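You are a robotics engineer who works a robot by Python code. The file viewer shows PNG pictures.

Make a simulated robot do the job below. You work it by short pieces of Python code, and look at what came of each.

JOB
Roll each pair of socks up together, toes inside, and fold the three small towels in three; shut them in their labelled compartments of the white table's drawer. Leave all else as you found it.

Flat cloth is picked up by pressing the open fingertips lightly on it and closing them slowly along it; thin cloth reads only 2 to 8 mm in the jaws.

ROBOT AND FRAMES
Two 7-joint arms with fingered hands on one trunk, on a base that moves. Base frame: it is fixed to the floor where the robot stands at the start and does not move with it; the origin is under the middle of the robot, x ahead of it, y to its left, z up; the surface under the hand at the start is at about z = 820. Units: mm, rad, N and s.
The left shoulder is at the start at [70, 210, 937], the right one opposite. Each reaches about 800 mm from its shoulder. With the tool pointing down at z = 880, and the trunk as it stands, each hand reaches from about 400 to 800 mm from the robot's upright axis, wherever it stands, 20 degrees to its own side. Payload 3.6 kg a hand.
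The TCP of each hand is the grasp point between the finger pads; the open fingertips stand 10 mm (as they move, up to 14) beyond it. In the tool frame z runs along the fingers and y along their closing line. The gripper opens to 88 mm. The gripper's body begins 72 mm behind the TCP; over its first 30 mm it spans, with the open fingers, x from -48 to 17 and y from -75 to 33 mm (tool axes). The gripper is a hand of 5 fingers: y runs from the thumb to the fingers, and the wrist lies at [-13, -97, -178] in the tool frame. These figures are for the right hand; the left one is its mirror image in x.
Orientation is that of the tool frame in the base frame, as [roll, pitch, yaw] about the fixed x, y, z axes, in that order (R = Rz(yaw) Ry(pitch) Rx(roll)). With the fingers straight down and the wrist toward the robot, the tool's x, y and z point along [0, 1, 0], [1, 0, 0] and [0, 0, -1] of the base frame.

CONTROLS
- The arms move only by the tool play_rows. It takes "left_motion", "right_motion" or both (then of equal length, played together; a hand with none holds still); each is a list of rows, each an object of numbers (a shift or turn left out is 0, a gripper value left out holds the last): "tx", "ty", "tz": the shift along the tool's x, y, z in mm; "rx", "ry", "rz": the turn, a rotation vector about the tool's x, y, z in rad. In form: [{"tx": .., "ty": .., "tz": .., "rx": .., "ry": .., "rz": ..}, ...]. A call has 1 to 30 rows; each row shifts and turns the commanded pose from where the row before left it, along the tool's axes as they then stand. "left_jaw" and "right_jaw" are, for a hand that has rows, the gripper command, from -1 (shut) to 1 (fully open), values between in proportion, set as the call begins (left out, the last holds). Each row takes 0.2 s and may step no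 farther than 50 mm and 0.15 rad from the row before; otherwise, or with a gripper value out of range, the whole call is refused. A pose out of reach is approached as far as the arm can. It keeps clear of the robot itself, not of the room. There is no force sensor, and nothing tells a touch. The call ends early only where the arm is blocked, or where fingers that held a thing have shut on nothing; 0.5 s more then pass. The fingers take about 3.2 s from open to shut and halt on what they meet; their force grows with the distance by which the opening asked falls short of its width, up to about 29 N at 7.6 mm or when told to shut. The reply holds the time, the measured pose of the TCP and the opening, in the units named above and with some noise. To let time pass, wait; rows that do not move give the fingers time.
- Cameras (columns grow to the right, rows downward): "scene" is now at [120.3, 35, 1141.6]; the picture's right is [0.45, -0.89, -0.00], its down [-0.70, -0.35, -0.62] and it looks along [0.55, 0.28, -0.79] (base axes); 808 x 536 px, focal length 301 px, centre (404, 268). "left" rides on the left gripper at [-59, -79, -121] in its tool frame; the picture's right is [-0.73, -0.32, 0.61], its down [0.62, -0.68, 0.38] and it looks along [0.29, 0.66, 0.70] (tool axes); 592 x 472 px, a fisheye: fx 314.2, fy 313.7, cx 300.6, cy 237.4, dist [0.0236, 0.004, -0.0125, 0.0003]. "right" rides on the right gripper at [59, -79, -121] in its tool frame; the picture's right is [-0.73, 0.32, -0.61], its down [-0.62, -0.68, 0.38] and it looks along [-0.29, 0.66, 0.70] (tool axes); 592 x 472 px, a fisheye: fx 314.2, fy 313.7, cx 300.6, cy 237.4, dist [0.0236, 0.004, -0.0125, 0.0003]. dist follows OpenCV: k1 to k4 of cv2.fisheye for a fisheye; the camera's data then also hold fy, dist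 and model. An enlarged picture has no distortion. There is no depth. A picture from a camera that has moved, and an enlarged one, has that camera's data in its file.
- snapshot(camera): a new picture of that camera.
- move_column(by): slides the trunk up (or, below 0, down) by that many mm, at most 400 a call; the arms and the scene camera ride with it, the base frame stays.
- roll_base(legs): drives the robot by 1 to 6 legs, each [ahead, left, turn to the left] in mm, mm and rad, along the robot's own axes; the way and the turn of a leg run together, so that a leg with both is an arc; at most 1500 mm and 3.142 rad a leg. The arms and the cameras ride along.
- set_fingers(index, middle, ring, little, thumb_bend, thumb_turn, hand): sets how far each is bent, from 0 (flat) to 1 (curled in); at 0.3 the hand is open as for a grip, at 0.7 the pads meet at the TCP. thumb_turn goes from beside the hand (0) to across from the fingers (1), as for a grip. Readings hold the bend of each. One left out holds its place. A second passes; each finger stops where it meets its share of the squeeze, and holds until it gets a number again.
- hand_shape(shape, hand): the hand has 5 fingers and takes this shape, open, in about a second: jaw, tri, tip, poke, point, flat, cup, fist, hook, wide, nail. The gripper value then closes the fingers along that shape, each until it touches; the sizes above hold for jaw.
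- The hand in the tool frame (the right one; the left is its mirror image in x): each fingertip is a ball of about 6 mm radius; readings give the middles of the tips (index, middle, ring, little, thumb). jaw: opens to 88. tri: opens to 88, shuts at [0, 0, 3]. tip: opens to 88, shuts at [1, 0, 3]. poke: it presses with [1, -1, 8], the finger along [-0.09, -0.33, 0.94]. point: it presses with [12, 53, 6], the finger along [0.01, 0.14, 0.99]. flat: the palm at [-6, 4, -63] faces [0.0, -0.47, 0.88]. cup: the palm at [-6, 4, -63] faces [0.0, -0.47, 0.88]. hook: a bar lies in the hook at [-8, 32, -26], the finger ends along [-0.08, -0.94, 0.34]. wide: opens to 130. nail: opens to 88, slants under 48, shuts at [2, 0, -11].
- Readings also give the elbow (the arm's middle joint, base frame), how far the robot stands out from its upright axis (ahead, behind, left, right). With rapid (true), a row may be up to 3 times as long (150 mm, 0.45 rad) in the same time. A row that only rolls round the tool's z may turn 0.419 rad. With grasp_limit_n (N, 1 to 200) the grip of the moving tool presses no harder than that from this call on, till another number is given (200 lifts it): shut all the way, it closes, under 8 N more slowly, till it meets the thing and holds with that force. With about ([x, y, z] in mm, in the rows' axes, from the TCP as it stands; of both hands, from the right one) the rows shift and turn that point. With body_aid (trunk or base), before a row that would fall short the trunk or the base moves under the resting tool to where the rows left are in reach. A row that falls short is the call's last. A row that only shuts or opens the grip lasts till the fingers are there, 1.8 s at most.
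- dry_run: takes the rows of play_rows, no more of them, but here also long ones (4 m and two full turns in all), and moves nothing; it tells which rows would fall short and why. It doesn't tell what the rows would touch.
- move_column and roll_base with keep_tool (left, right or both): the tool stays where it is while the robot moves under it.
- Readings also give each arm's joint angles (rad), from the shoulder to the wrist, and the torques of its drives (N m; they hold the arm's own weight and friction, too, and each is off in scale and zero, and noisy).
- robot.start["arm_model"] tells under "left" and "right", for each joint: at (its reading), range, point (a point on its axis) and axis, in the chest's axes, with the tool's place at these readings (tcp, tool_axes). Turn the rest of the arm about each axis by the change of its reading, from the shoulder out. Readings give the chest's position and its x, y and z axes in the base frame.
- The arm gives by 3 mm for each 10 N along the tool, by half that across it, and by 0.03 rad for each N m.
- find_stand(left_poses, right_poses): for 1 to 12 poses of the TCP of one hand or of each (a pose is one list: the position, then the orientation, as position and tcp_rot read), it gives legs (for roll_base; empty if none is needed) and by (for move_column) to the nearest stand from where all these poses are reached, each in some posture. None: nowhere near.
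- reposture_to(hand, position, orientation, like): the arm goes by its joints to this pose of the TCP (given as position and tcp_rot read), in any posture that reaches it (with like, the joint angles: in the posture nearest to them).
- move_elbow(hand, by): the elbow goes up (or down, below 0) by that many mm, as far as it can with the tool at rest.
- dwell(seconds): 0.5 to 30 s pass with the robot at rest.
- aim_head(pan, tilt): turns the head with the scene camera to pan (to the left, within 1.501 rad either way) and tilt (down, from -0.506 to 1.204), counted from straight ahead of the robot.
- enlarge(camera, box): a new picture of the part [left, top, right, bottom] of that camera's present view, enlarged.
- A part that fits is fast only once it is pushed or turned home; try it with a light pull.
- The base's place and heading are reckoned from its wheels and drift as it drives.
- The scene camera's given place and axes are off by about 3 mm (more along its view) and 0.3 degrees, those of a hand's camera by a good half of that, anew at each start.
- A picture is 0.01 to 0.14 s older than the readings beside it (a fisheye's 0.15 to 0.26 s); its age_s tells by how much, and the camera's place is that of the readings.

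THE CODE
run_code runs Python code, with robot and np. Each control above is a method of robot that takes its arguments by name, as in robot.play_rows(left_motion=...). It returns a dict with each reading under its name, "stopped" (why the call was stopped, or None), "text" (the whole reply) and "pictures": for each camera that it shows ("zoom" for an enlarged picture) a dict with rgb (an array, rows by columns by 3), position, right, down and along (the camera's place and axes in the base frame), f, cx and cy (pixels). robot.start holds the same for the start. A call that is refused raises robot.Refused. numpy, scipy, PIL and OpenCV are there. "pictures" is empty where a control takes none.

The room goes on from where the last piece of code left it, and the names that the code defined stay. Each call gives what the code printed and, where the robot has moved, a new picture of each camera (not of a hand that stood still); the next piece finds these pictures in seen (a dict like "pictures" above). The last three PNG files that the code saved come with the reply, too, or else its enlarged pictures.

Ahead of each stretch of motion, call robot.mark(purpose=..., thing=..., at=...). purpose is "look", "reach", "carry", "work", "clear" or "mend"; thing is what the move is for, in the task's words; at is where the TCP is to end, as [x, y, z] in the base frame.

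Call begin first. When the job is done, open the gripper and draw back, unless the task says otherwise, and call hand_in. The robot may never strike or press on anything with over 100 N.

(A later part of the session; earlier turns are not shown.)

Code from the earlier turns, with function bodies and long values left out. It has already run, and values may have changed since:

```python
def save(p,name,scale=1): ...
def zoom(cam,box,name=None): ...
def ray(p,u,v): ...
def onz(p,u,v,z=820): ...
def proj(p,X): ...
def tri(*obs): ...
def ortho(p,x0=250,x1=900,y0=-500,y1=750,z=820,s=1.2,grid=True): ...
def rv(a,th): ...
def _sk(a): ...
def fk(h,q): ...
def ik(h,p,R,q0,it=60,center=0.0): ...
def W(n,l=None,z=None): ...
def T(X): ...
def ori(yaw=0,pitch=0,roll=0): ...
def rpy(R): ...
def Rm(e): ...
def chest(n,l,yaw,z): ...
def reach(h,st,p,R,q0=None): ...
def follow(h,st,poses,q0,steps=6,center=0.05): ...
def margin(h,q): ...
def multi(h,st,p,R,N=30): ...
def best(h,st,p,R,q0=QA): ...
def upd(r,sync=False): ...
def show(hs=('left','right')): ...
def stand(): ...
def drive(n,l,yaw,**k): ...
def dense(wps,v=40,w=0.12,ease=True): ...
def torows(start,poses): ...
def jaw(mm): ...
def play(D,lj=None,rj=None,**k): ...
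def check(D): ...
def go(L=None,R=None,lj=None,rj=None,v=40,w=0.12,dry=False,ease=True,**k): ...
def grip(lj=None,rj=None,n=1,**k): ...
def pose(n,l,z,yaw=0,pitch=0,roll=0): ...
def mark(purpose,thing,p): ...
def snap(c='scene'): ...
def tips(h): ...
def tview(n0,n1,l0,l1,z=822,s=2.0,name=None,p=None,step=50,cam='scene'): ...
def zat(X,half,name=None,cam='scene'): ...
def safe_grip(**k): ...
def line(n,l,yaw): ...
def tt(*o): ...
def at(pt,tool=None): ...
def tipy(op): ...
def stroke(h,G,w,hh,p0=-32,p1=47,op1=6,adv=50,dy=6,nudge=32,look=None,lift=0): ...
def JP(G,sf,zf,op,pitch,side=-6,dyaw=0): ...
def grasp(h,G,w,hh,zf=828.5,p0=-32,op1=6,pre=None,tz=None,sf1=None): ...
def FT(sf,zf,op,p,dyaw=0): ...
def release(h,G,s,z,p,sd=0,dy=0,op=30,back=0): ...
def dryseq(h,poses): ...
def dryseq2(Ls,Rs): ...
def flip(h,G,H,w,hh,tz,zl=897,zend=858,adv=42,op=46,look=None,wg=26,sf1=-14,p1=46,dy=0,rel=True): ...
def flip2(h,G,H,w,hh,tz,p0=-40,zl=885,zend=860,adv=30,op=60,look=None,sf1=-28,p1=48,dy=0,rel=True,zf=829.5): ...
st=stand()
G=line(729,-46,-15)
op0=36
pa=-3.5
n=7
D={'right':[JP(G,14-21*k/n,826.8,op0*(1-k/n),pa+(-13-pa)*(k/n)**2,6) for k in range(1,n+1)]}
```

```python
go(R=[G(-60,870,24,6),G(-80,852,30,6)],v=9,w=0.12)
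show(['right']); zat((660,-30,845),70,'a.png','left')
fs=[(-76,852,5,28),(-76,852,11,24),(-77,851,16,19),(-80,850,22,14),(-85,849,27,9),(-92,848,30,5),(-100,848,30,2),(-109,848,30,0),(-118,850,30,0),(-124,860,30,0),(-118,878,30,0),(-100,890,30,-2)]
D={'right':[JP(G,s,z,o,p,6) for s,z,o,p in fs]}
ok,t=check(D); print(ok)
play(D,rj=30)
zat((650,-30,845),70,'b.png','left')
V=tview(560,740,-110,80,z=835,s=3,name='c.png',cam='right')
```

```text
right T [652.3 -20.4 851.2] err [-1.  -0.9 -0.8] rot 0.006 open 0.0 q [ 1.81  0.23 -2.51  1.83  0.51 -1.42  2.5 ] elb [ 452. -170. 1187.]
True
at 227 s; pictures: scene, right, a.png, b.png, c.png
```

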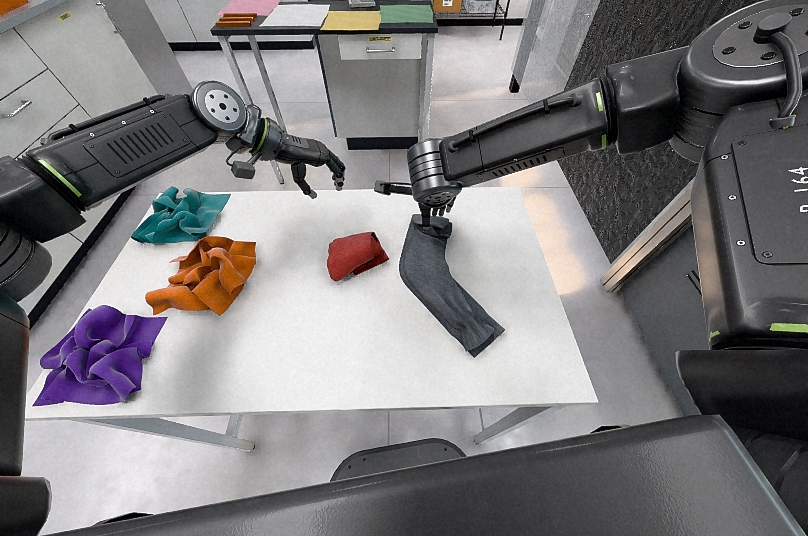

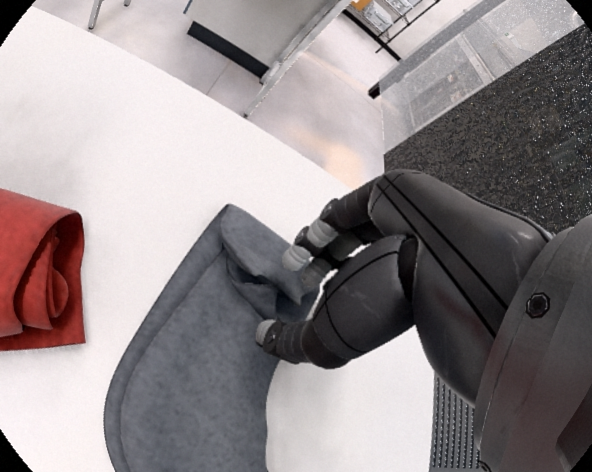

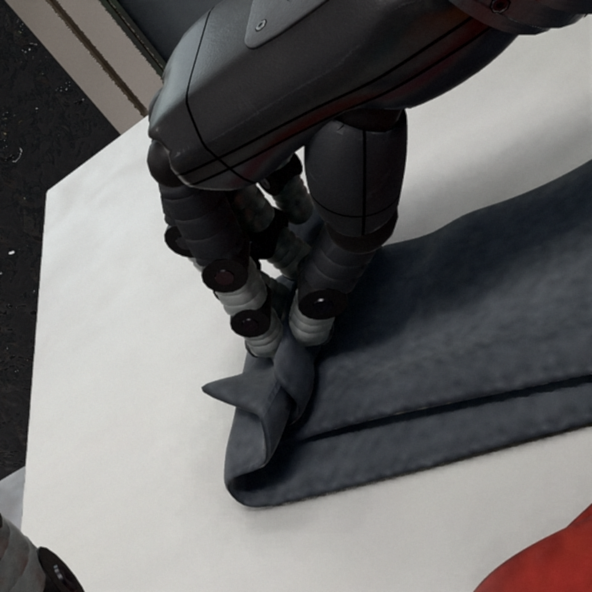

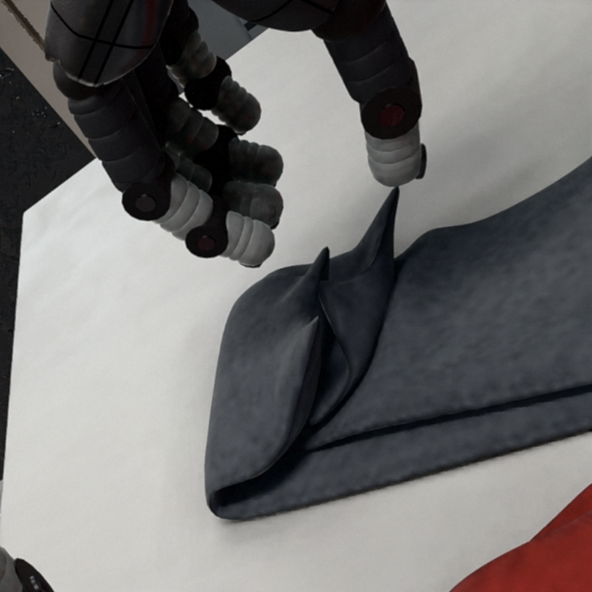

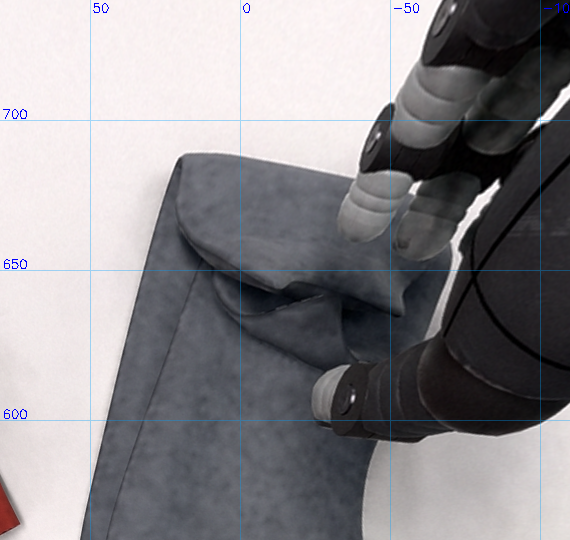

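```python
show(['right'])
G=line(681,-24,-8)
for yw,p1 in((0,36),(0,42),(5,42),(8,44),(12,46)):
    H=line(668,-10,yw)
    print(yw,p1,dryseq('right',[G(-5,850,-15,6),G(-17,835,-25,6),G(-18,868,-16,6),H(0,895,8,6),H(2,890,28,6),H(-6,878,p1-3,6),H(-24,866,p1,6),H(-44,852,p1,6),H(-58,876,p1-8,6)]))
```

```text
right T [612.4  -9.7 893.3] err [-1.4 -0.8 -0.4] rot 0.003 open 30.0 q [ 1.92  0.48 -2.21  1.86  1.09 -1.17  1.92] elb [ 433. -241. 1217.]
0 36 every row is in reach
0 42 every row is in reach
5 42 every row is in reach
8 44 every row is in reach
12 46 every row is in reach
at 227 s; pictures: scene
```

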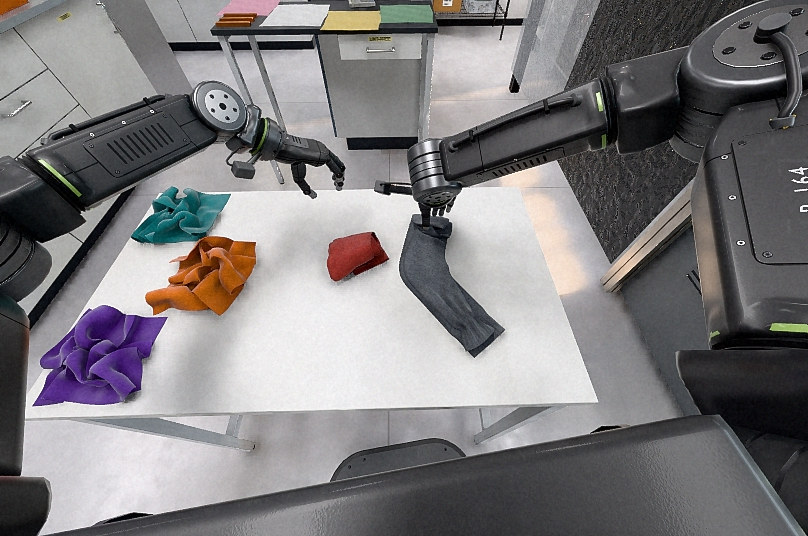

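```python
G=line(681,-24,-8); H=line(668,-20,-4)
mark('work','grey socks, roll',H(-36,851))
grasp('right',G,16,20,zf=828,tz=836,p0=-25,op1=0,sf1=-9)
show(['right']); zat((660,-25,845),70,'a.png','left')
go(R=[G(-16,862,-14,6),H(0,886,10,6),H(2,884,30,6),H(-3,875,41,6)],v=[12,12,10,8],w=0.12)
show(['right']); zat((660,-25,855),70,'b.png','left')
```

```text
right T [667.9 -16.9 833.6] err [-0.9 -0.7 -1.2] rot 0.007 open 0.0 q [ 1.63  0.4  -2.05  1.19  1.61 -1.06  1.08] elb [ 450. -214. 1144.]
right T [664.2 -14.8 873.5] err [-1.3 -1.  -1.5] rot 0.005 open 0.0 q [ 1.    0.66 -1.5   1.88 -0.33 -1.41  1.68] elb [ 388. -290.  998.]
at 235 s; pictures: scene, right, a.png, b.png
```

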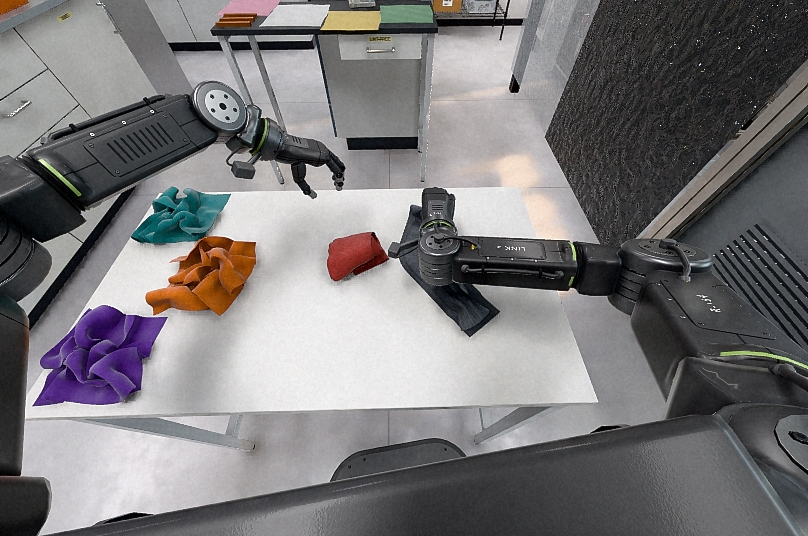

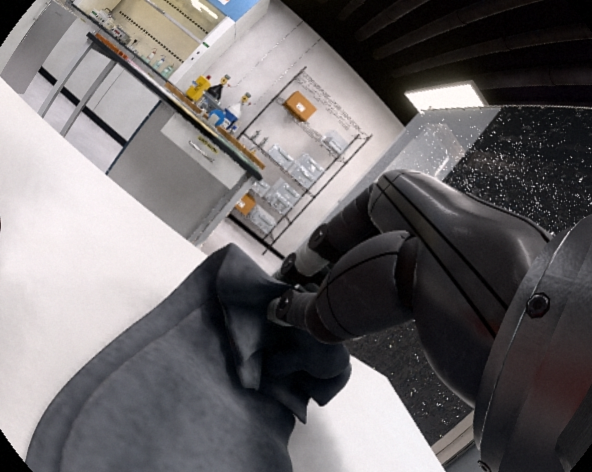

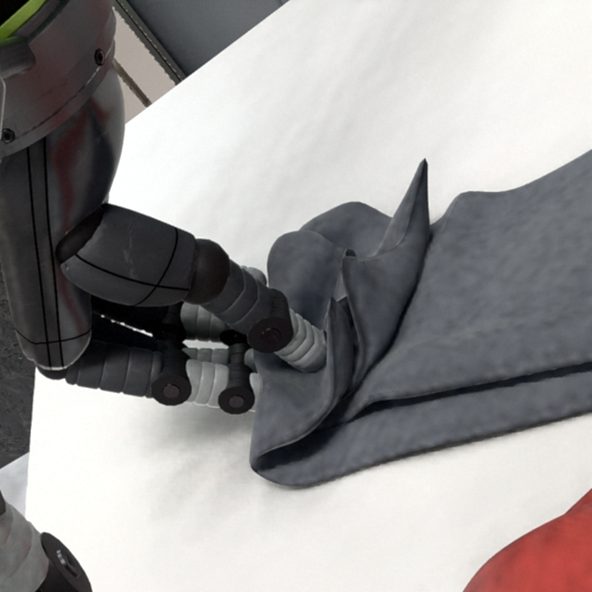

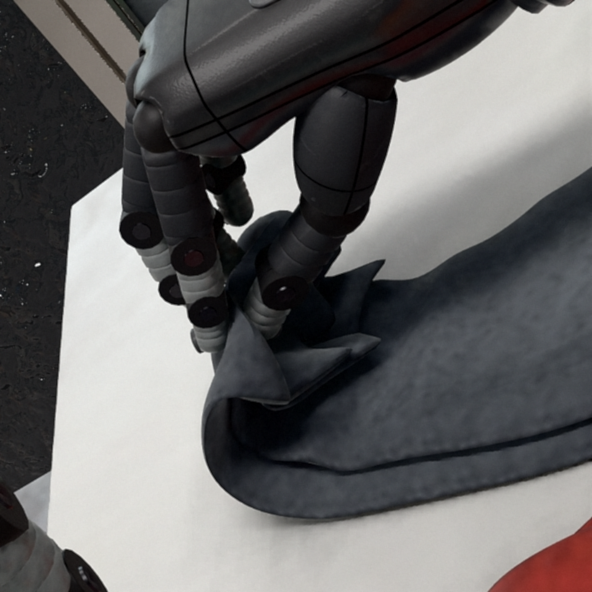

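```python
go(R=[H(-10,864,43,6),H(-28,858,44,6),H(-46,852,44,6)],v=7,w=0.12)
show(['right']); zat((635,-20,845),70,'a.png','left'); zoom('right',[150,180,400,430],'c.png')
```

```text
right T [621.7 -11.5 851. ] err [-0.8 -0.7 -1. ] rot 0.006 open 0.0 q [ 0.67  0.63 -1.27  1.95 -0.6  -1.41  1.56] elb [ 338. -290.  935.]
at 237 s; pictures: scene, right, a.png, c.png
```

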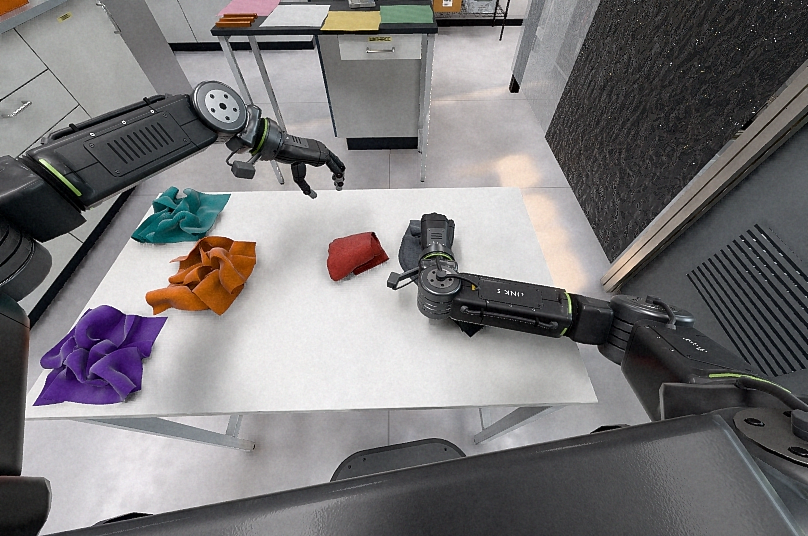

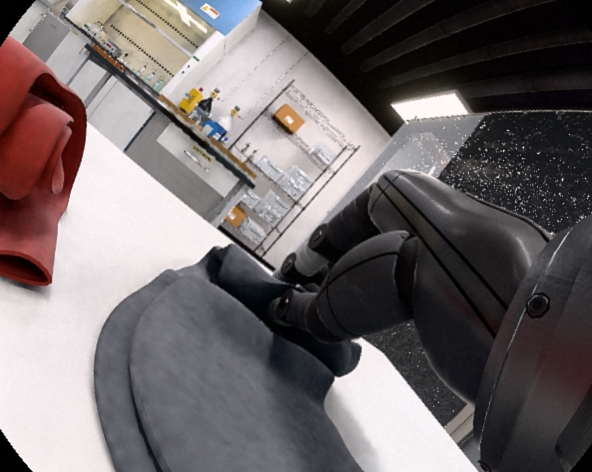

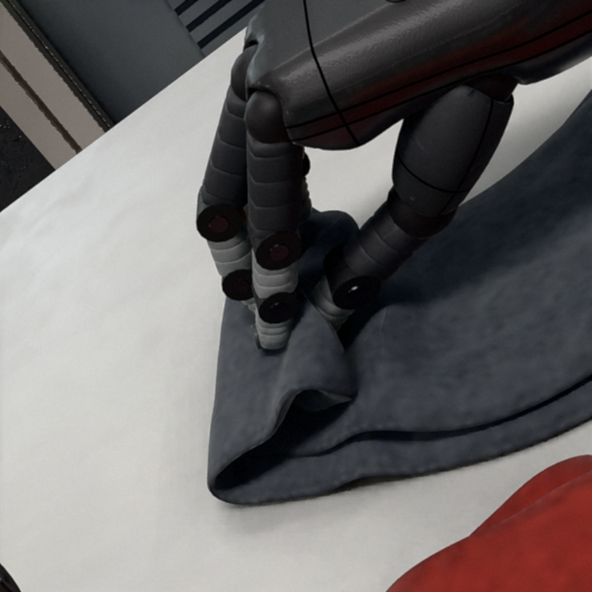

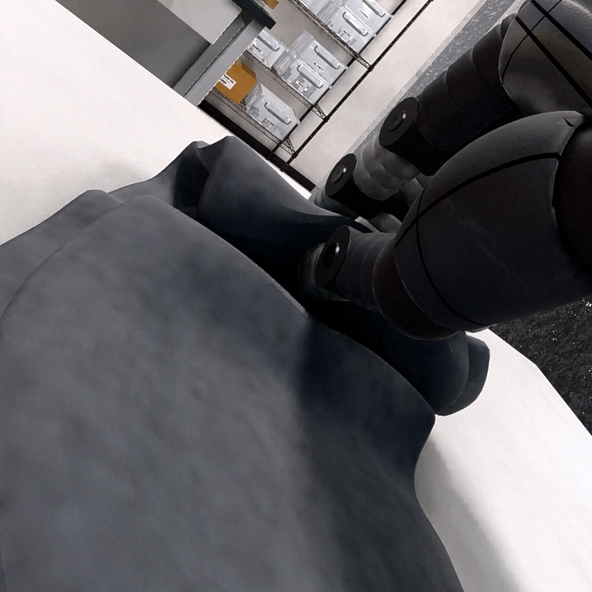

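```python
release('right',H,-46,852,44,sd=6,op=46)
show(['right'])
zat((640,-20,845),70,'a.png','left')
V=tview(500,720,-120,90,z=838,s=3,name='c.png',cam='right')
```

```text
right hand would fall short: row 10, 11 (row 10: the arm would meet the robot's body; short by 7.0 mm and 0.105 rad; another posture of the arm reaches the last pose; with body_aid the robot looks for a place from which the rows are in reach)
right fingertips at the last pose, as now bent (base frame): [[595.0, -164.0, 900.0], [591.0, -178.0, 899.0], [580.0, -190.0, 902.0], [575.0, -201.0, 913.0], [580.0, -165.0, 899.0]]
Traceback (most recent call last):
  File "code68", line 1, in <module>
    release('right',H,-46,852,44,sd=6,op=46)
    ~~~~~~~^^^^^^^^^^^^^^^^^^^^^^^^^^^^^^^^^
  File "code51", line 3, in release
    go(**{K:[G(s-1,z+2,p,sd,dy),G(s-5,z+8,p-2,sd,dy),G(s-14,z+24,p-8,sd,dy),G(s-10+back,z+52,p-35,sd,dy)],J:op},v=[1.2,3.5,9,16],w=0.13)
    ~~^^^^^^^^^^^^^^^^^^^^^^^^^^^^^^^^^^^^^^^^^^^^^^^^^^^^^^^^^^^^^^^^^^^^^^^^^^^^^^^^^^^^^^^^^^^^^^^^^^^^^^^^^^^^^^^^^^^^^^^^^^^^^^^^^^
RuntimeError: unreachable
at 237 s; pictures: scene
```

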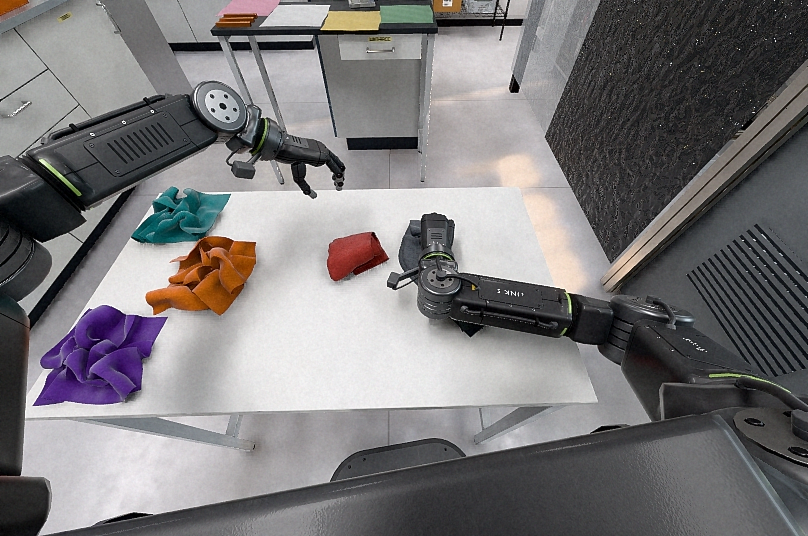

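```python
s,z,p=-46,852,44
for d1,d2,d3 in((3,12,20),(5,18,25)):
    wp=[H(s-1,z+2,p,6),H(s-4,z+8,p-2,6,d1),H(s-10,z+24,p-8,6,d2),H(s+5,z+52,p-35,6,d3)]
    if go(R=wp,v=[1.2,3.5,9,16],w=0.13,dry=True):
        go(R=wp,v=[1.2,3.5,9,16],w=0.13,rj=46); break
show(['right'])
zat((640,-20,845),70,'a.png','left')
V=tview(500,720,-120,90,z=838,s=3,name='c.png',cam='right')
```

```text
11 rows ok
right T [626.8 -11.6 903.3] err [-0.7 -0.5 -0.7] rot 0.002 open 48.7 q [ 1.01  0.76 -1.12  1.97  0.57 -1.27  0.97] elb [ 382. -318. 1021.]
at 241 s; pictures: scene, right, a.png, c.png
```

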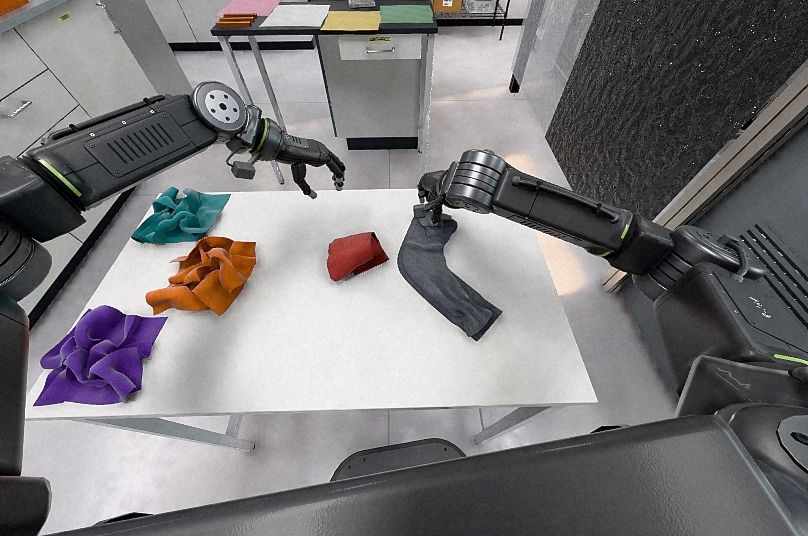

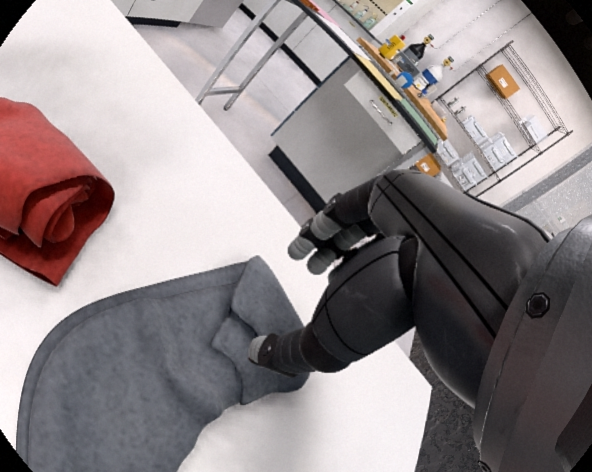

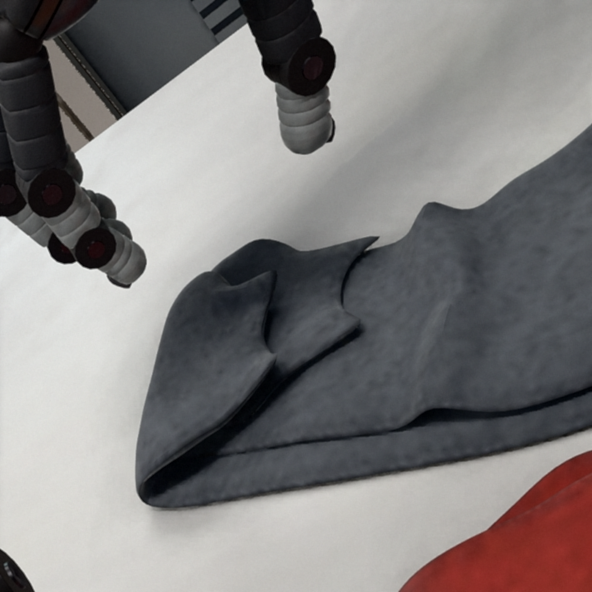

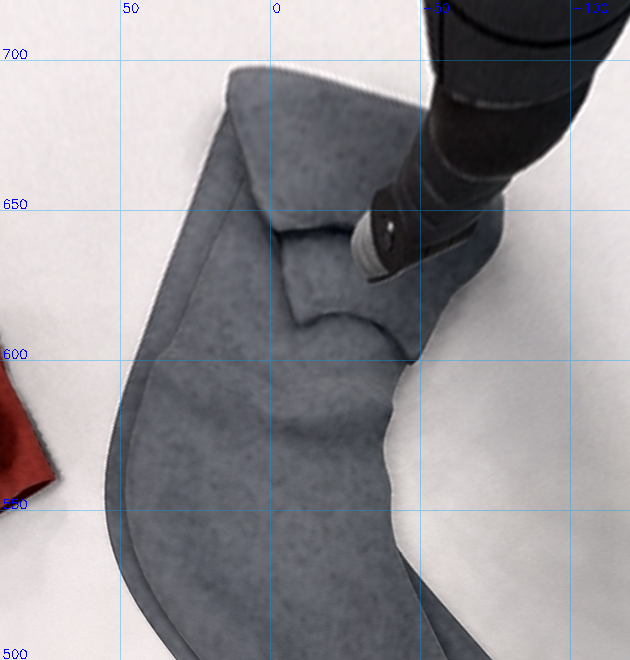

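```python
G=line(684,-26,-13); H=line(672,-16,-3)
mark('mend','grey socks, roll',H(-50,852))
grasp('right',G,16,20,zf=827.5,tz=835,p0=-25,op1=0,sf1=-19)
show(['right']); zat((660,-25,845),70,'a.png','left')
go(R=[G(-26,866,-14,6),H(-2,897,10,6),H(2,898,30,6),H(-2,887,42,6)],v=[12,12,10,8],w=0.12)
show(['right']); zat((660,-25,860),70,'b.png','left')
```

```text
right T [661.6 -15.  833.5] err [-1.1 -0.  -0.8] rot 0.002 open 0.0 q [ 1.43  0.47 -1.66  1.24  1.3  -1.29  1.18] elb [ 444. -232. 1095.]
right T [668.4  -9.7 885.8] err [-1.9  0.2 -1.2] rot 0.009 open 0.0 q [ 1.07  0.66 -1.56  1.89 -0.3  -1.41  1.7 ] elb [ 396. -290. 1012.]
at 249 s; pictures: scene, right, a.png, b.png
```

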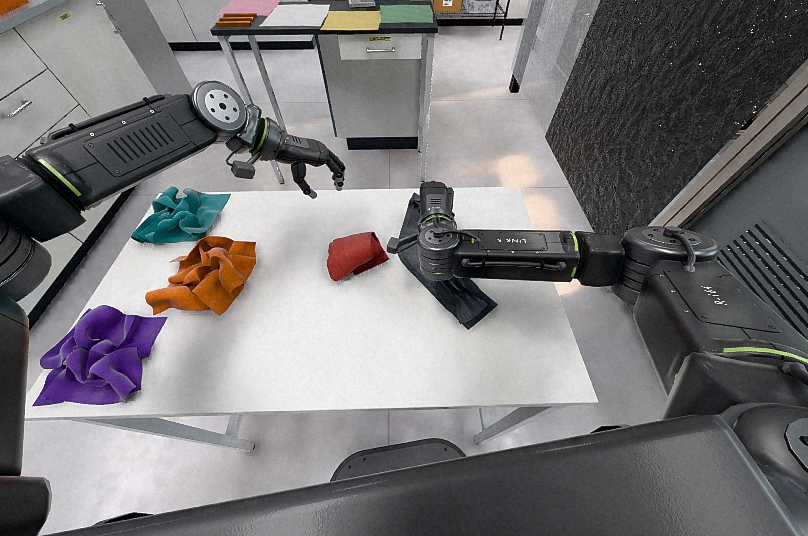

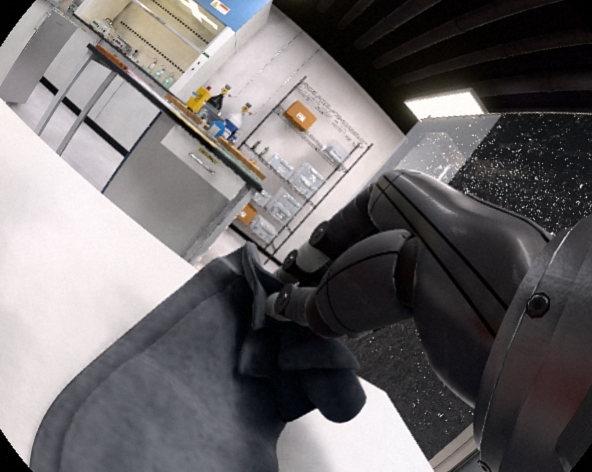

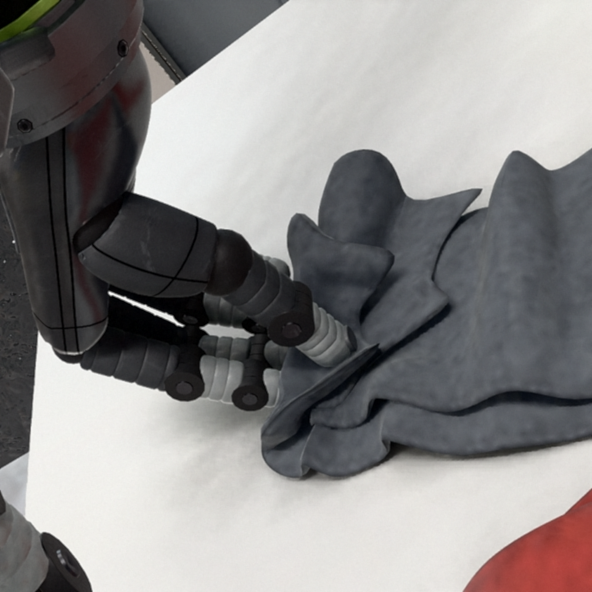

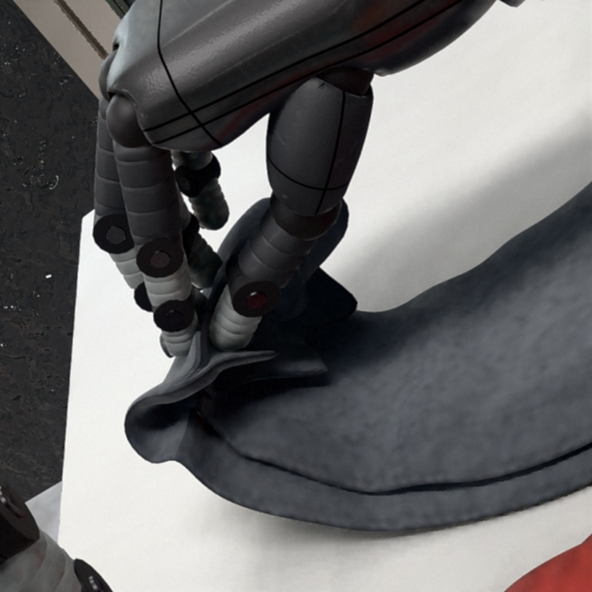

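```python
wp=[H(-22,887,43,6,2),H(-40,873,44,6,4),H(-57,861,44,6,5),H(-70,852,44,6,6)]
go(R=wp[:1],v=8); zat((640,-20,860),70,'a.png','left')
go(R=wp[1:],v=8)
show(['right']); zat((620,-15,845),70,'b.png','left'); zoom('right',[150,180,400,430],'c.png')
```

```text
right T [600.5  -6.  851.1] err [-1.9  0.3 -0.9] rot 0.004 open 0.0 q [ 0.65  0.7  -1.3   2.04 -0.61 -1.32  1.56] elb [ 328. -309.  940.]
at 254 s; pictures: scene, right, a.png, b.png, c.png
```

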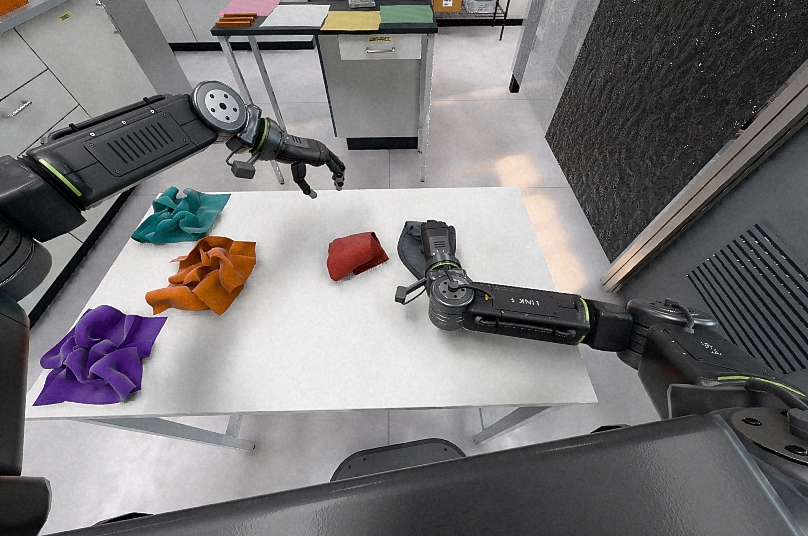

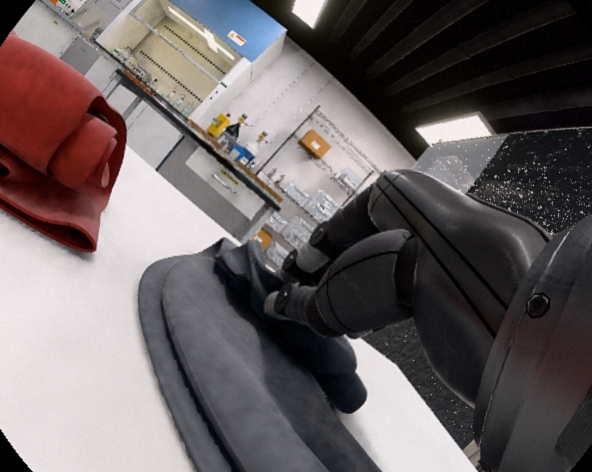

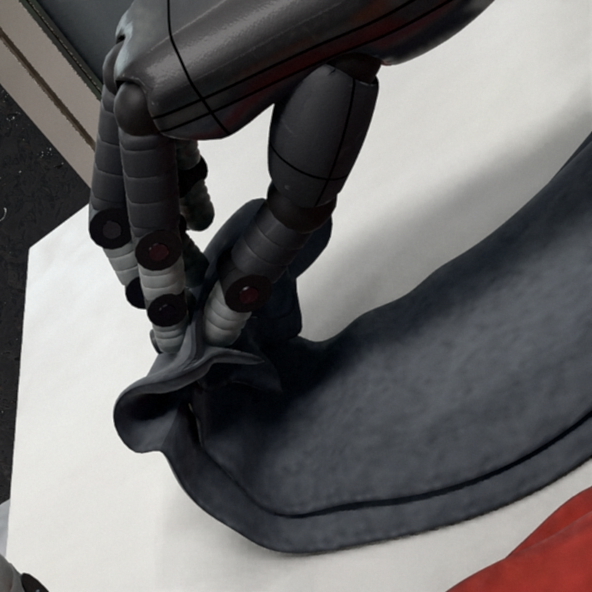

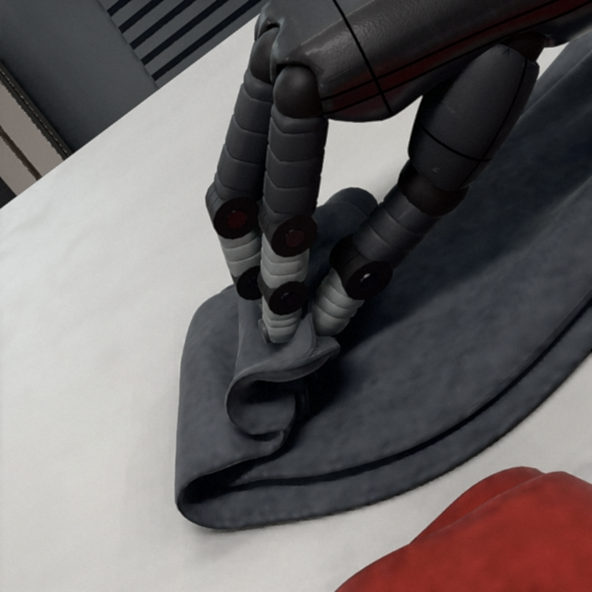

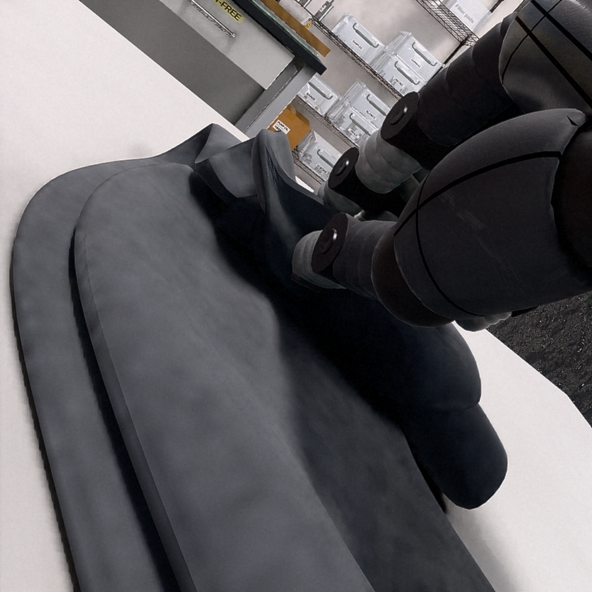

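```python
def rel2(h,H,s,z,p,sd,dy=0,op=46,fw=5):
    K='L' if h=='left' else 'R'; J='lj' if h=='left' else 'rj'; sg=-1 if h=='left' else 1
    for d1,d2,d3 in((0,0,0),(3,12,20),(5,18,25),(8,25,35)):
        wp=[H(s-1,z+2,p,sd,dy),H(s-4,z+8,p-2,sd,dy+sg*d1),H(s-10,z+24,p-8,sd,dy+sg*d2),H(s+fw,z+52,p-35,sd,dy+sg*d3)]
        D=dense({h:wp},[1.2,3.5,9,16],0.13)
        if check(D)[0]: play(D,**{J:op}); return
    raise RuntimeError('no release')
rel2('right',H,-70,852,44,6,6)
show(['right'])
zat((630,-15,845),70,'a.png','left')
V=tview(500,720,-120,90,z=838,s=3,name='c.png',cam='right')
```

```text
right T [605.8  -6.4 903.1] err [-1.6  0.3 -0.9] rot 0.004 open 46.2 q [ 1.08  0.83 -1.22  2.04  0.63 -1.18  0.95] elb [ 378. -334. 1038.]
at 258 s; pictures: scene, right, a.png, c.png
```

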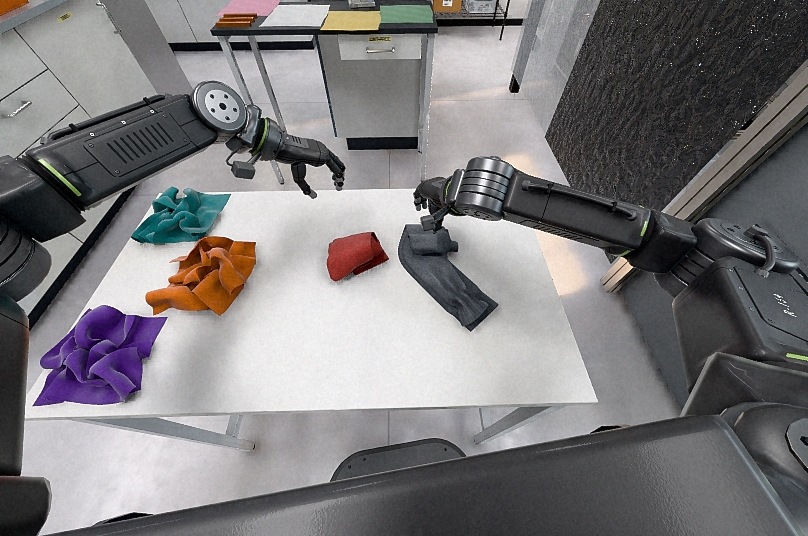

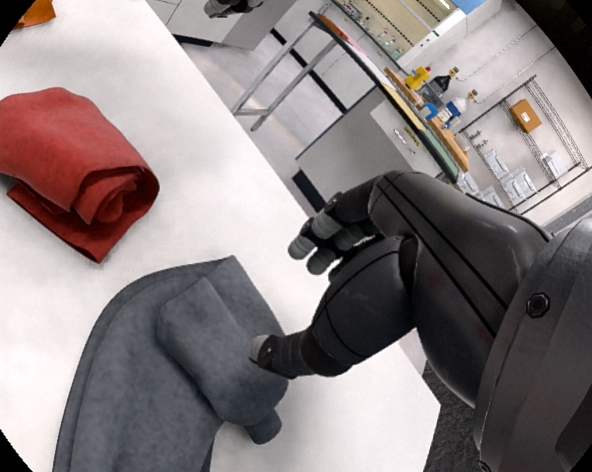

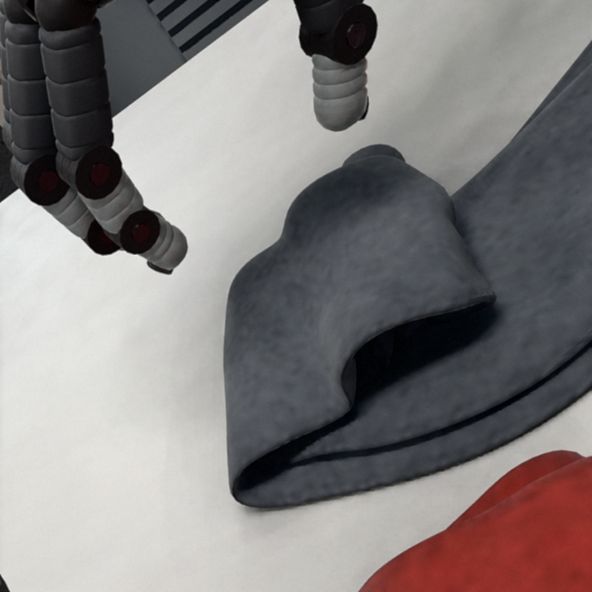

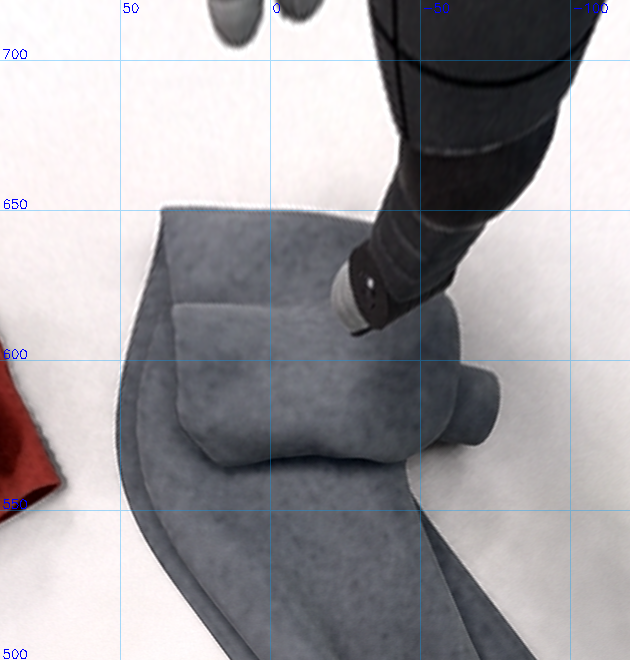

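```python
G=line(616,-17,0); H=line(628,-12,10)
mark('work','grey socks, roll',H(-40,856))
grasp('right',G,22,30,zf=835,tz=844,p0=-25,op1=0,sf1=-14)
show(['right']); zat((605,-15,845),70,'a.png','left')
go(R=[G(-18,868,-14,6),H(0,893,10,6),H(6,892,30,6),H(2,886,42,6)],v=[12,12,10,8],w=0.12)
show(['right']); zat((625,-15,860),70,'b.png','left'); zoom('right',[150,180,400,430],'c.png')
```

```text
right T [596.5 -10.4 841.7] err [-1.3  0.6 -0.1] rot 0.008 open 0.0 q [ 1.54  0.59 -1.81  1.59  1.34 -1.23  1.19] elb [ 435. -267. 1120.]
right T [627.   -6.2 885.1] err [-1.9 -0.5 -0.9] rot 0.003 open 0.0 q [ 1.32  0.77 -1.92  2.06 -0.33 -1.3   1.9 ] elb [ 400. -318. 1069.]
at 266 s; pictures: scene, right, a.png, b.png, c.png
```

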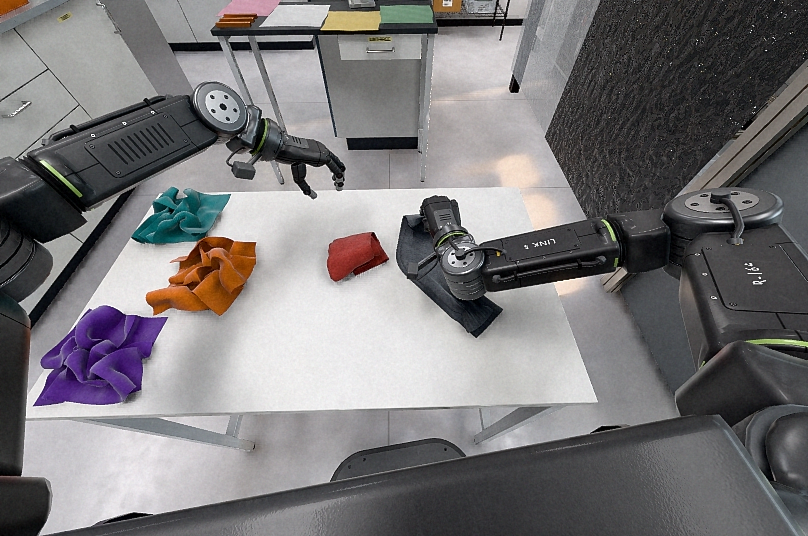

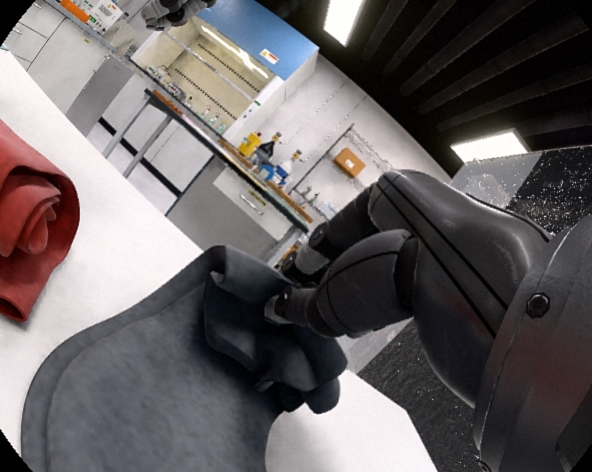

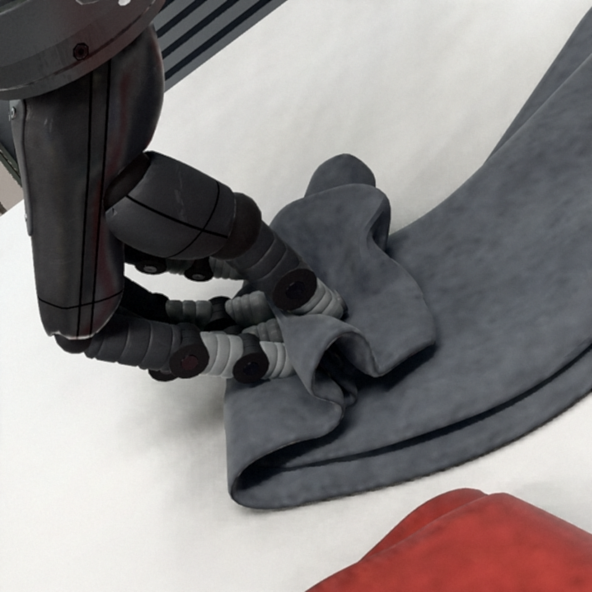

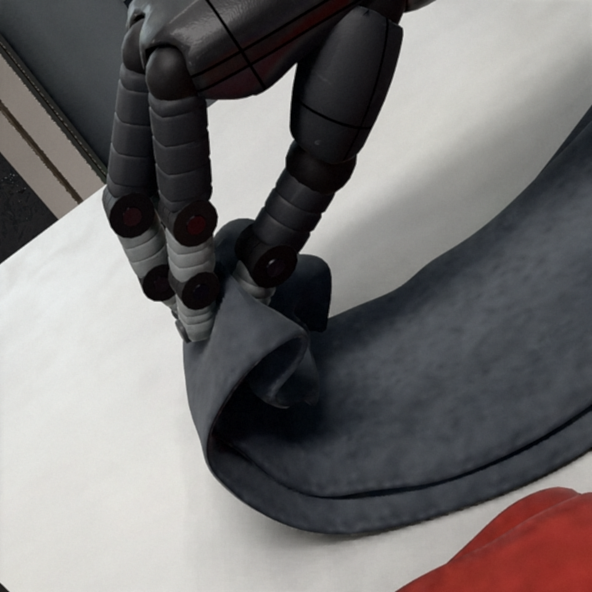

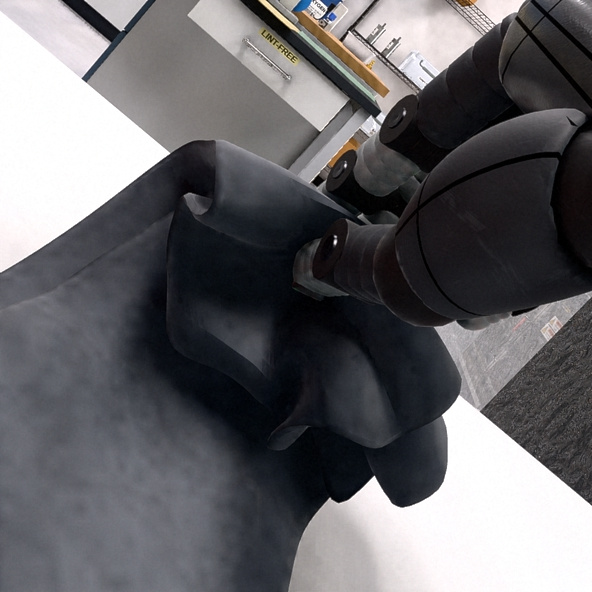

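```python
go(R=[H(-10,876,44,6),H(-28,864,45,6),H(-45,854,45,6)],v=8)
show(['right']); zat((600,-15,845),70,'a.png','left')
rel2('right',H,-45,854,45,6,0,op=50)
zat((605,-15,845),70,'b.png','left')
V=tview(470,690,-120,90,z=840,s=3,name='c.png',cam='right')
```

```text
right T [581.3 -13.9 853.5] err [-1.3  0.  -0.5] rot 0.005 open 0.0 q [ 0.99  0.83 -1.74  2.12 -0.58 -1.35  1.81] elb [ 361. -335. 1007.]
at 272 s; pictures: scene, right, a.png, b.png, c.png
```

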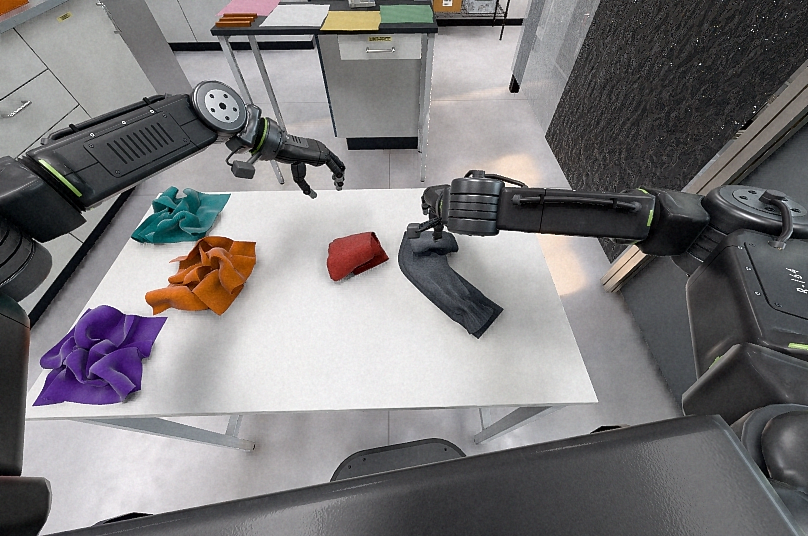

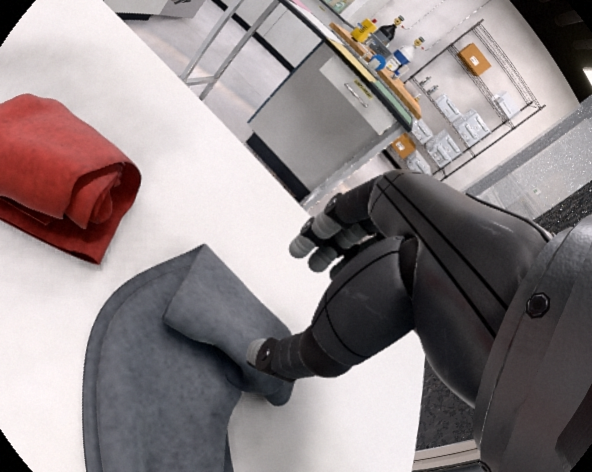

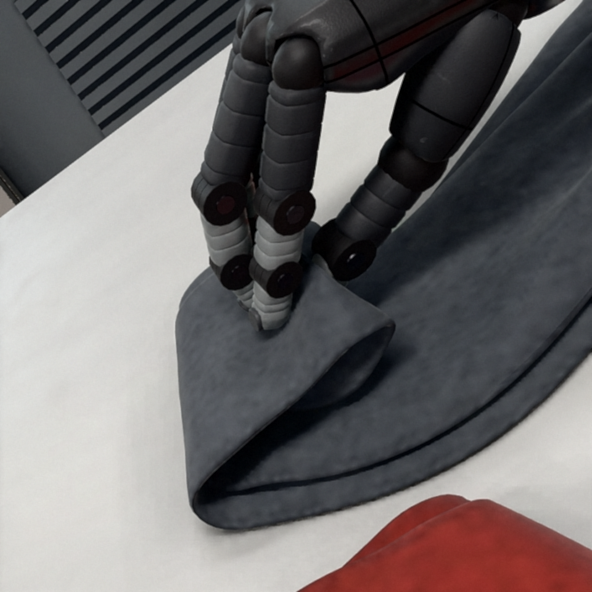

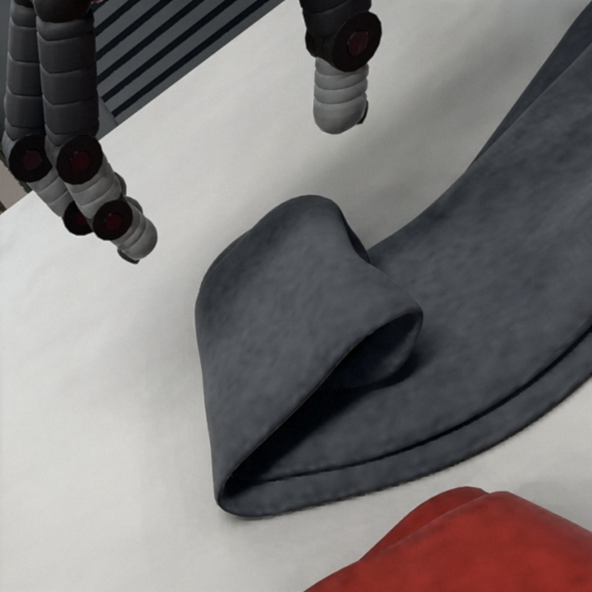

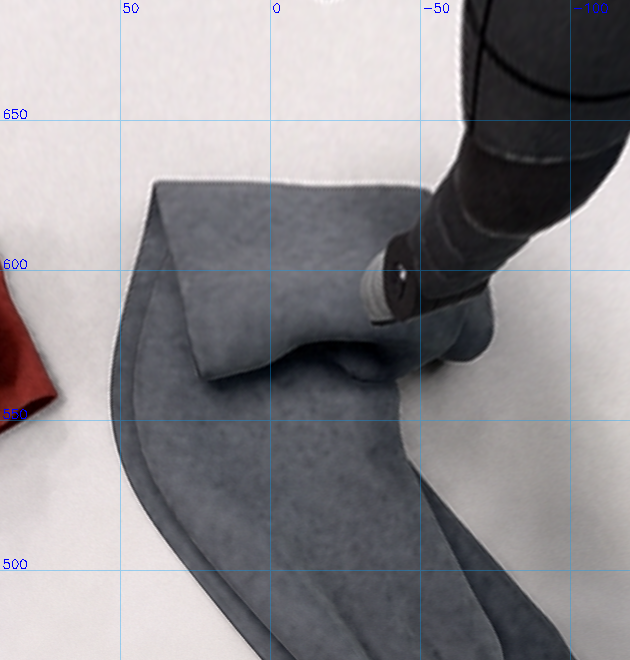

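```python
G=line(626,-16,0); H=line(622,-6,24)
mark('work','grey socks, roll',H(-42,857))
grasp('right',G,30,28,zf=828.5,tz=842,p0=-28,op1=0,sf1=-18)
show(['right']); zat((605,-15,845),70,'a.png','left')
go(R=[G(-24,868,-14,6,4),H(0,897,10,6,-6),H(2,895,30,6),H(-5,884,43,6)],v=[12,12,10,8],w=0.12)
show(['right']); zat((615,-10,860),70,'b.png','left'); zoom('right',[150,180,400,430],'c.png')
```

```text
right T [602.1  -9.5 835.1] err [-2.   0.5 -0.4] rot 0.005 open 0.0 q [ 1.53  0.55 -1.82  1.5   1.41 -1.22  1.12] elb [ 439. -256. 1119.]
right T [613.9  -3.1 883.1] err [-1.1 -0.5 -0.9] rot 0.004 open 0.0 q [ 1.19  0.92 -1.79  2.08 -0.49 -0.95  1.85] elb [ 367. -356. 1055.]
at 279 s; pictures: scene, right, a.png, b.png, c.png
```

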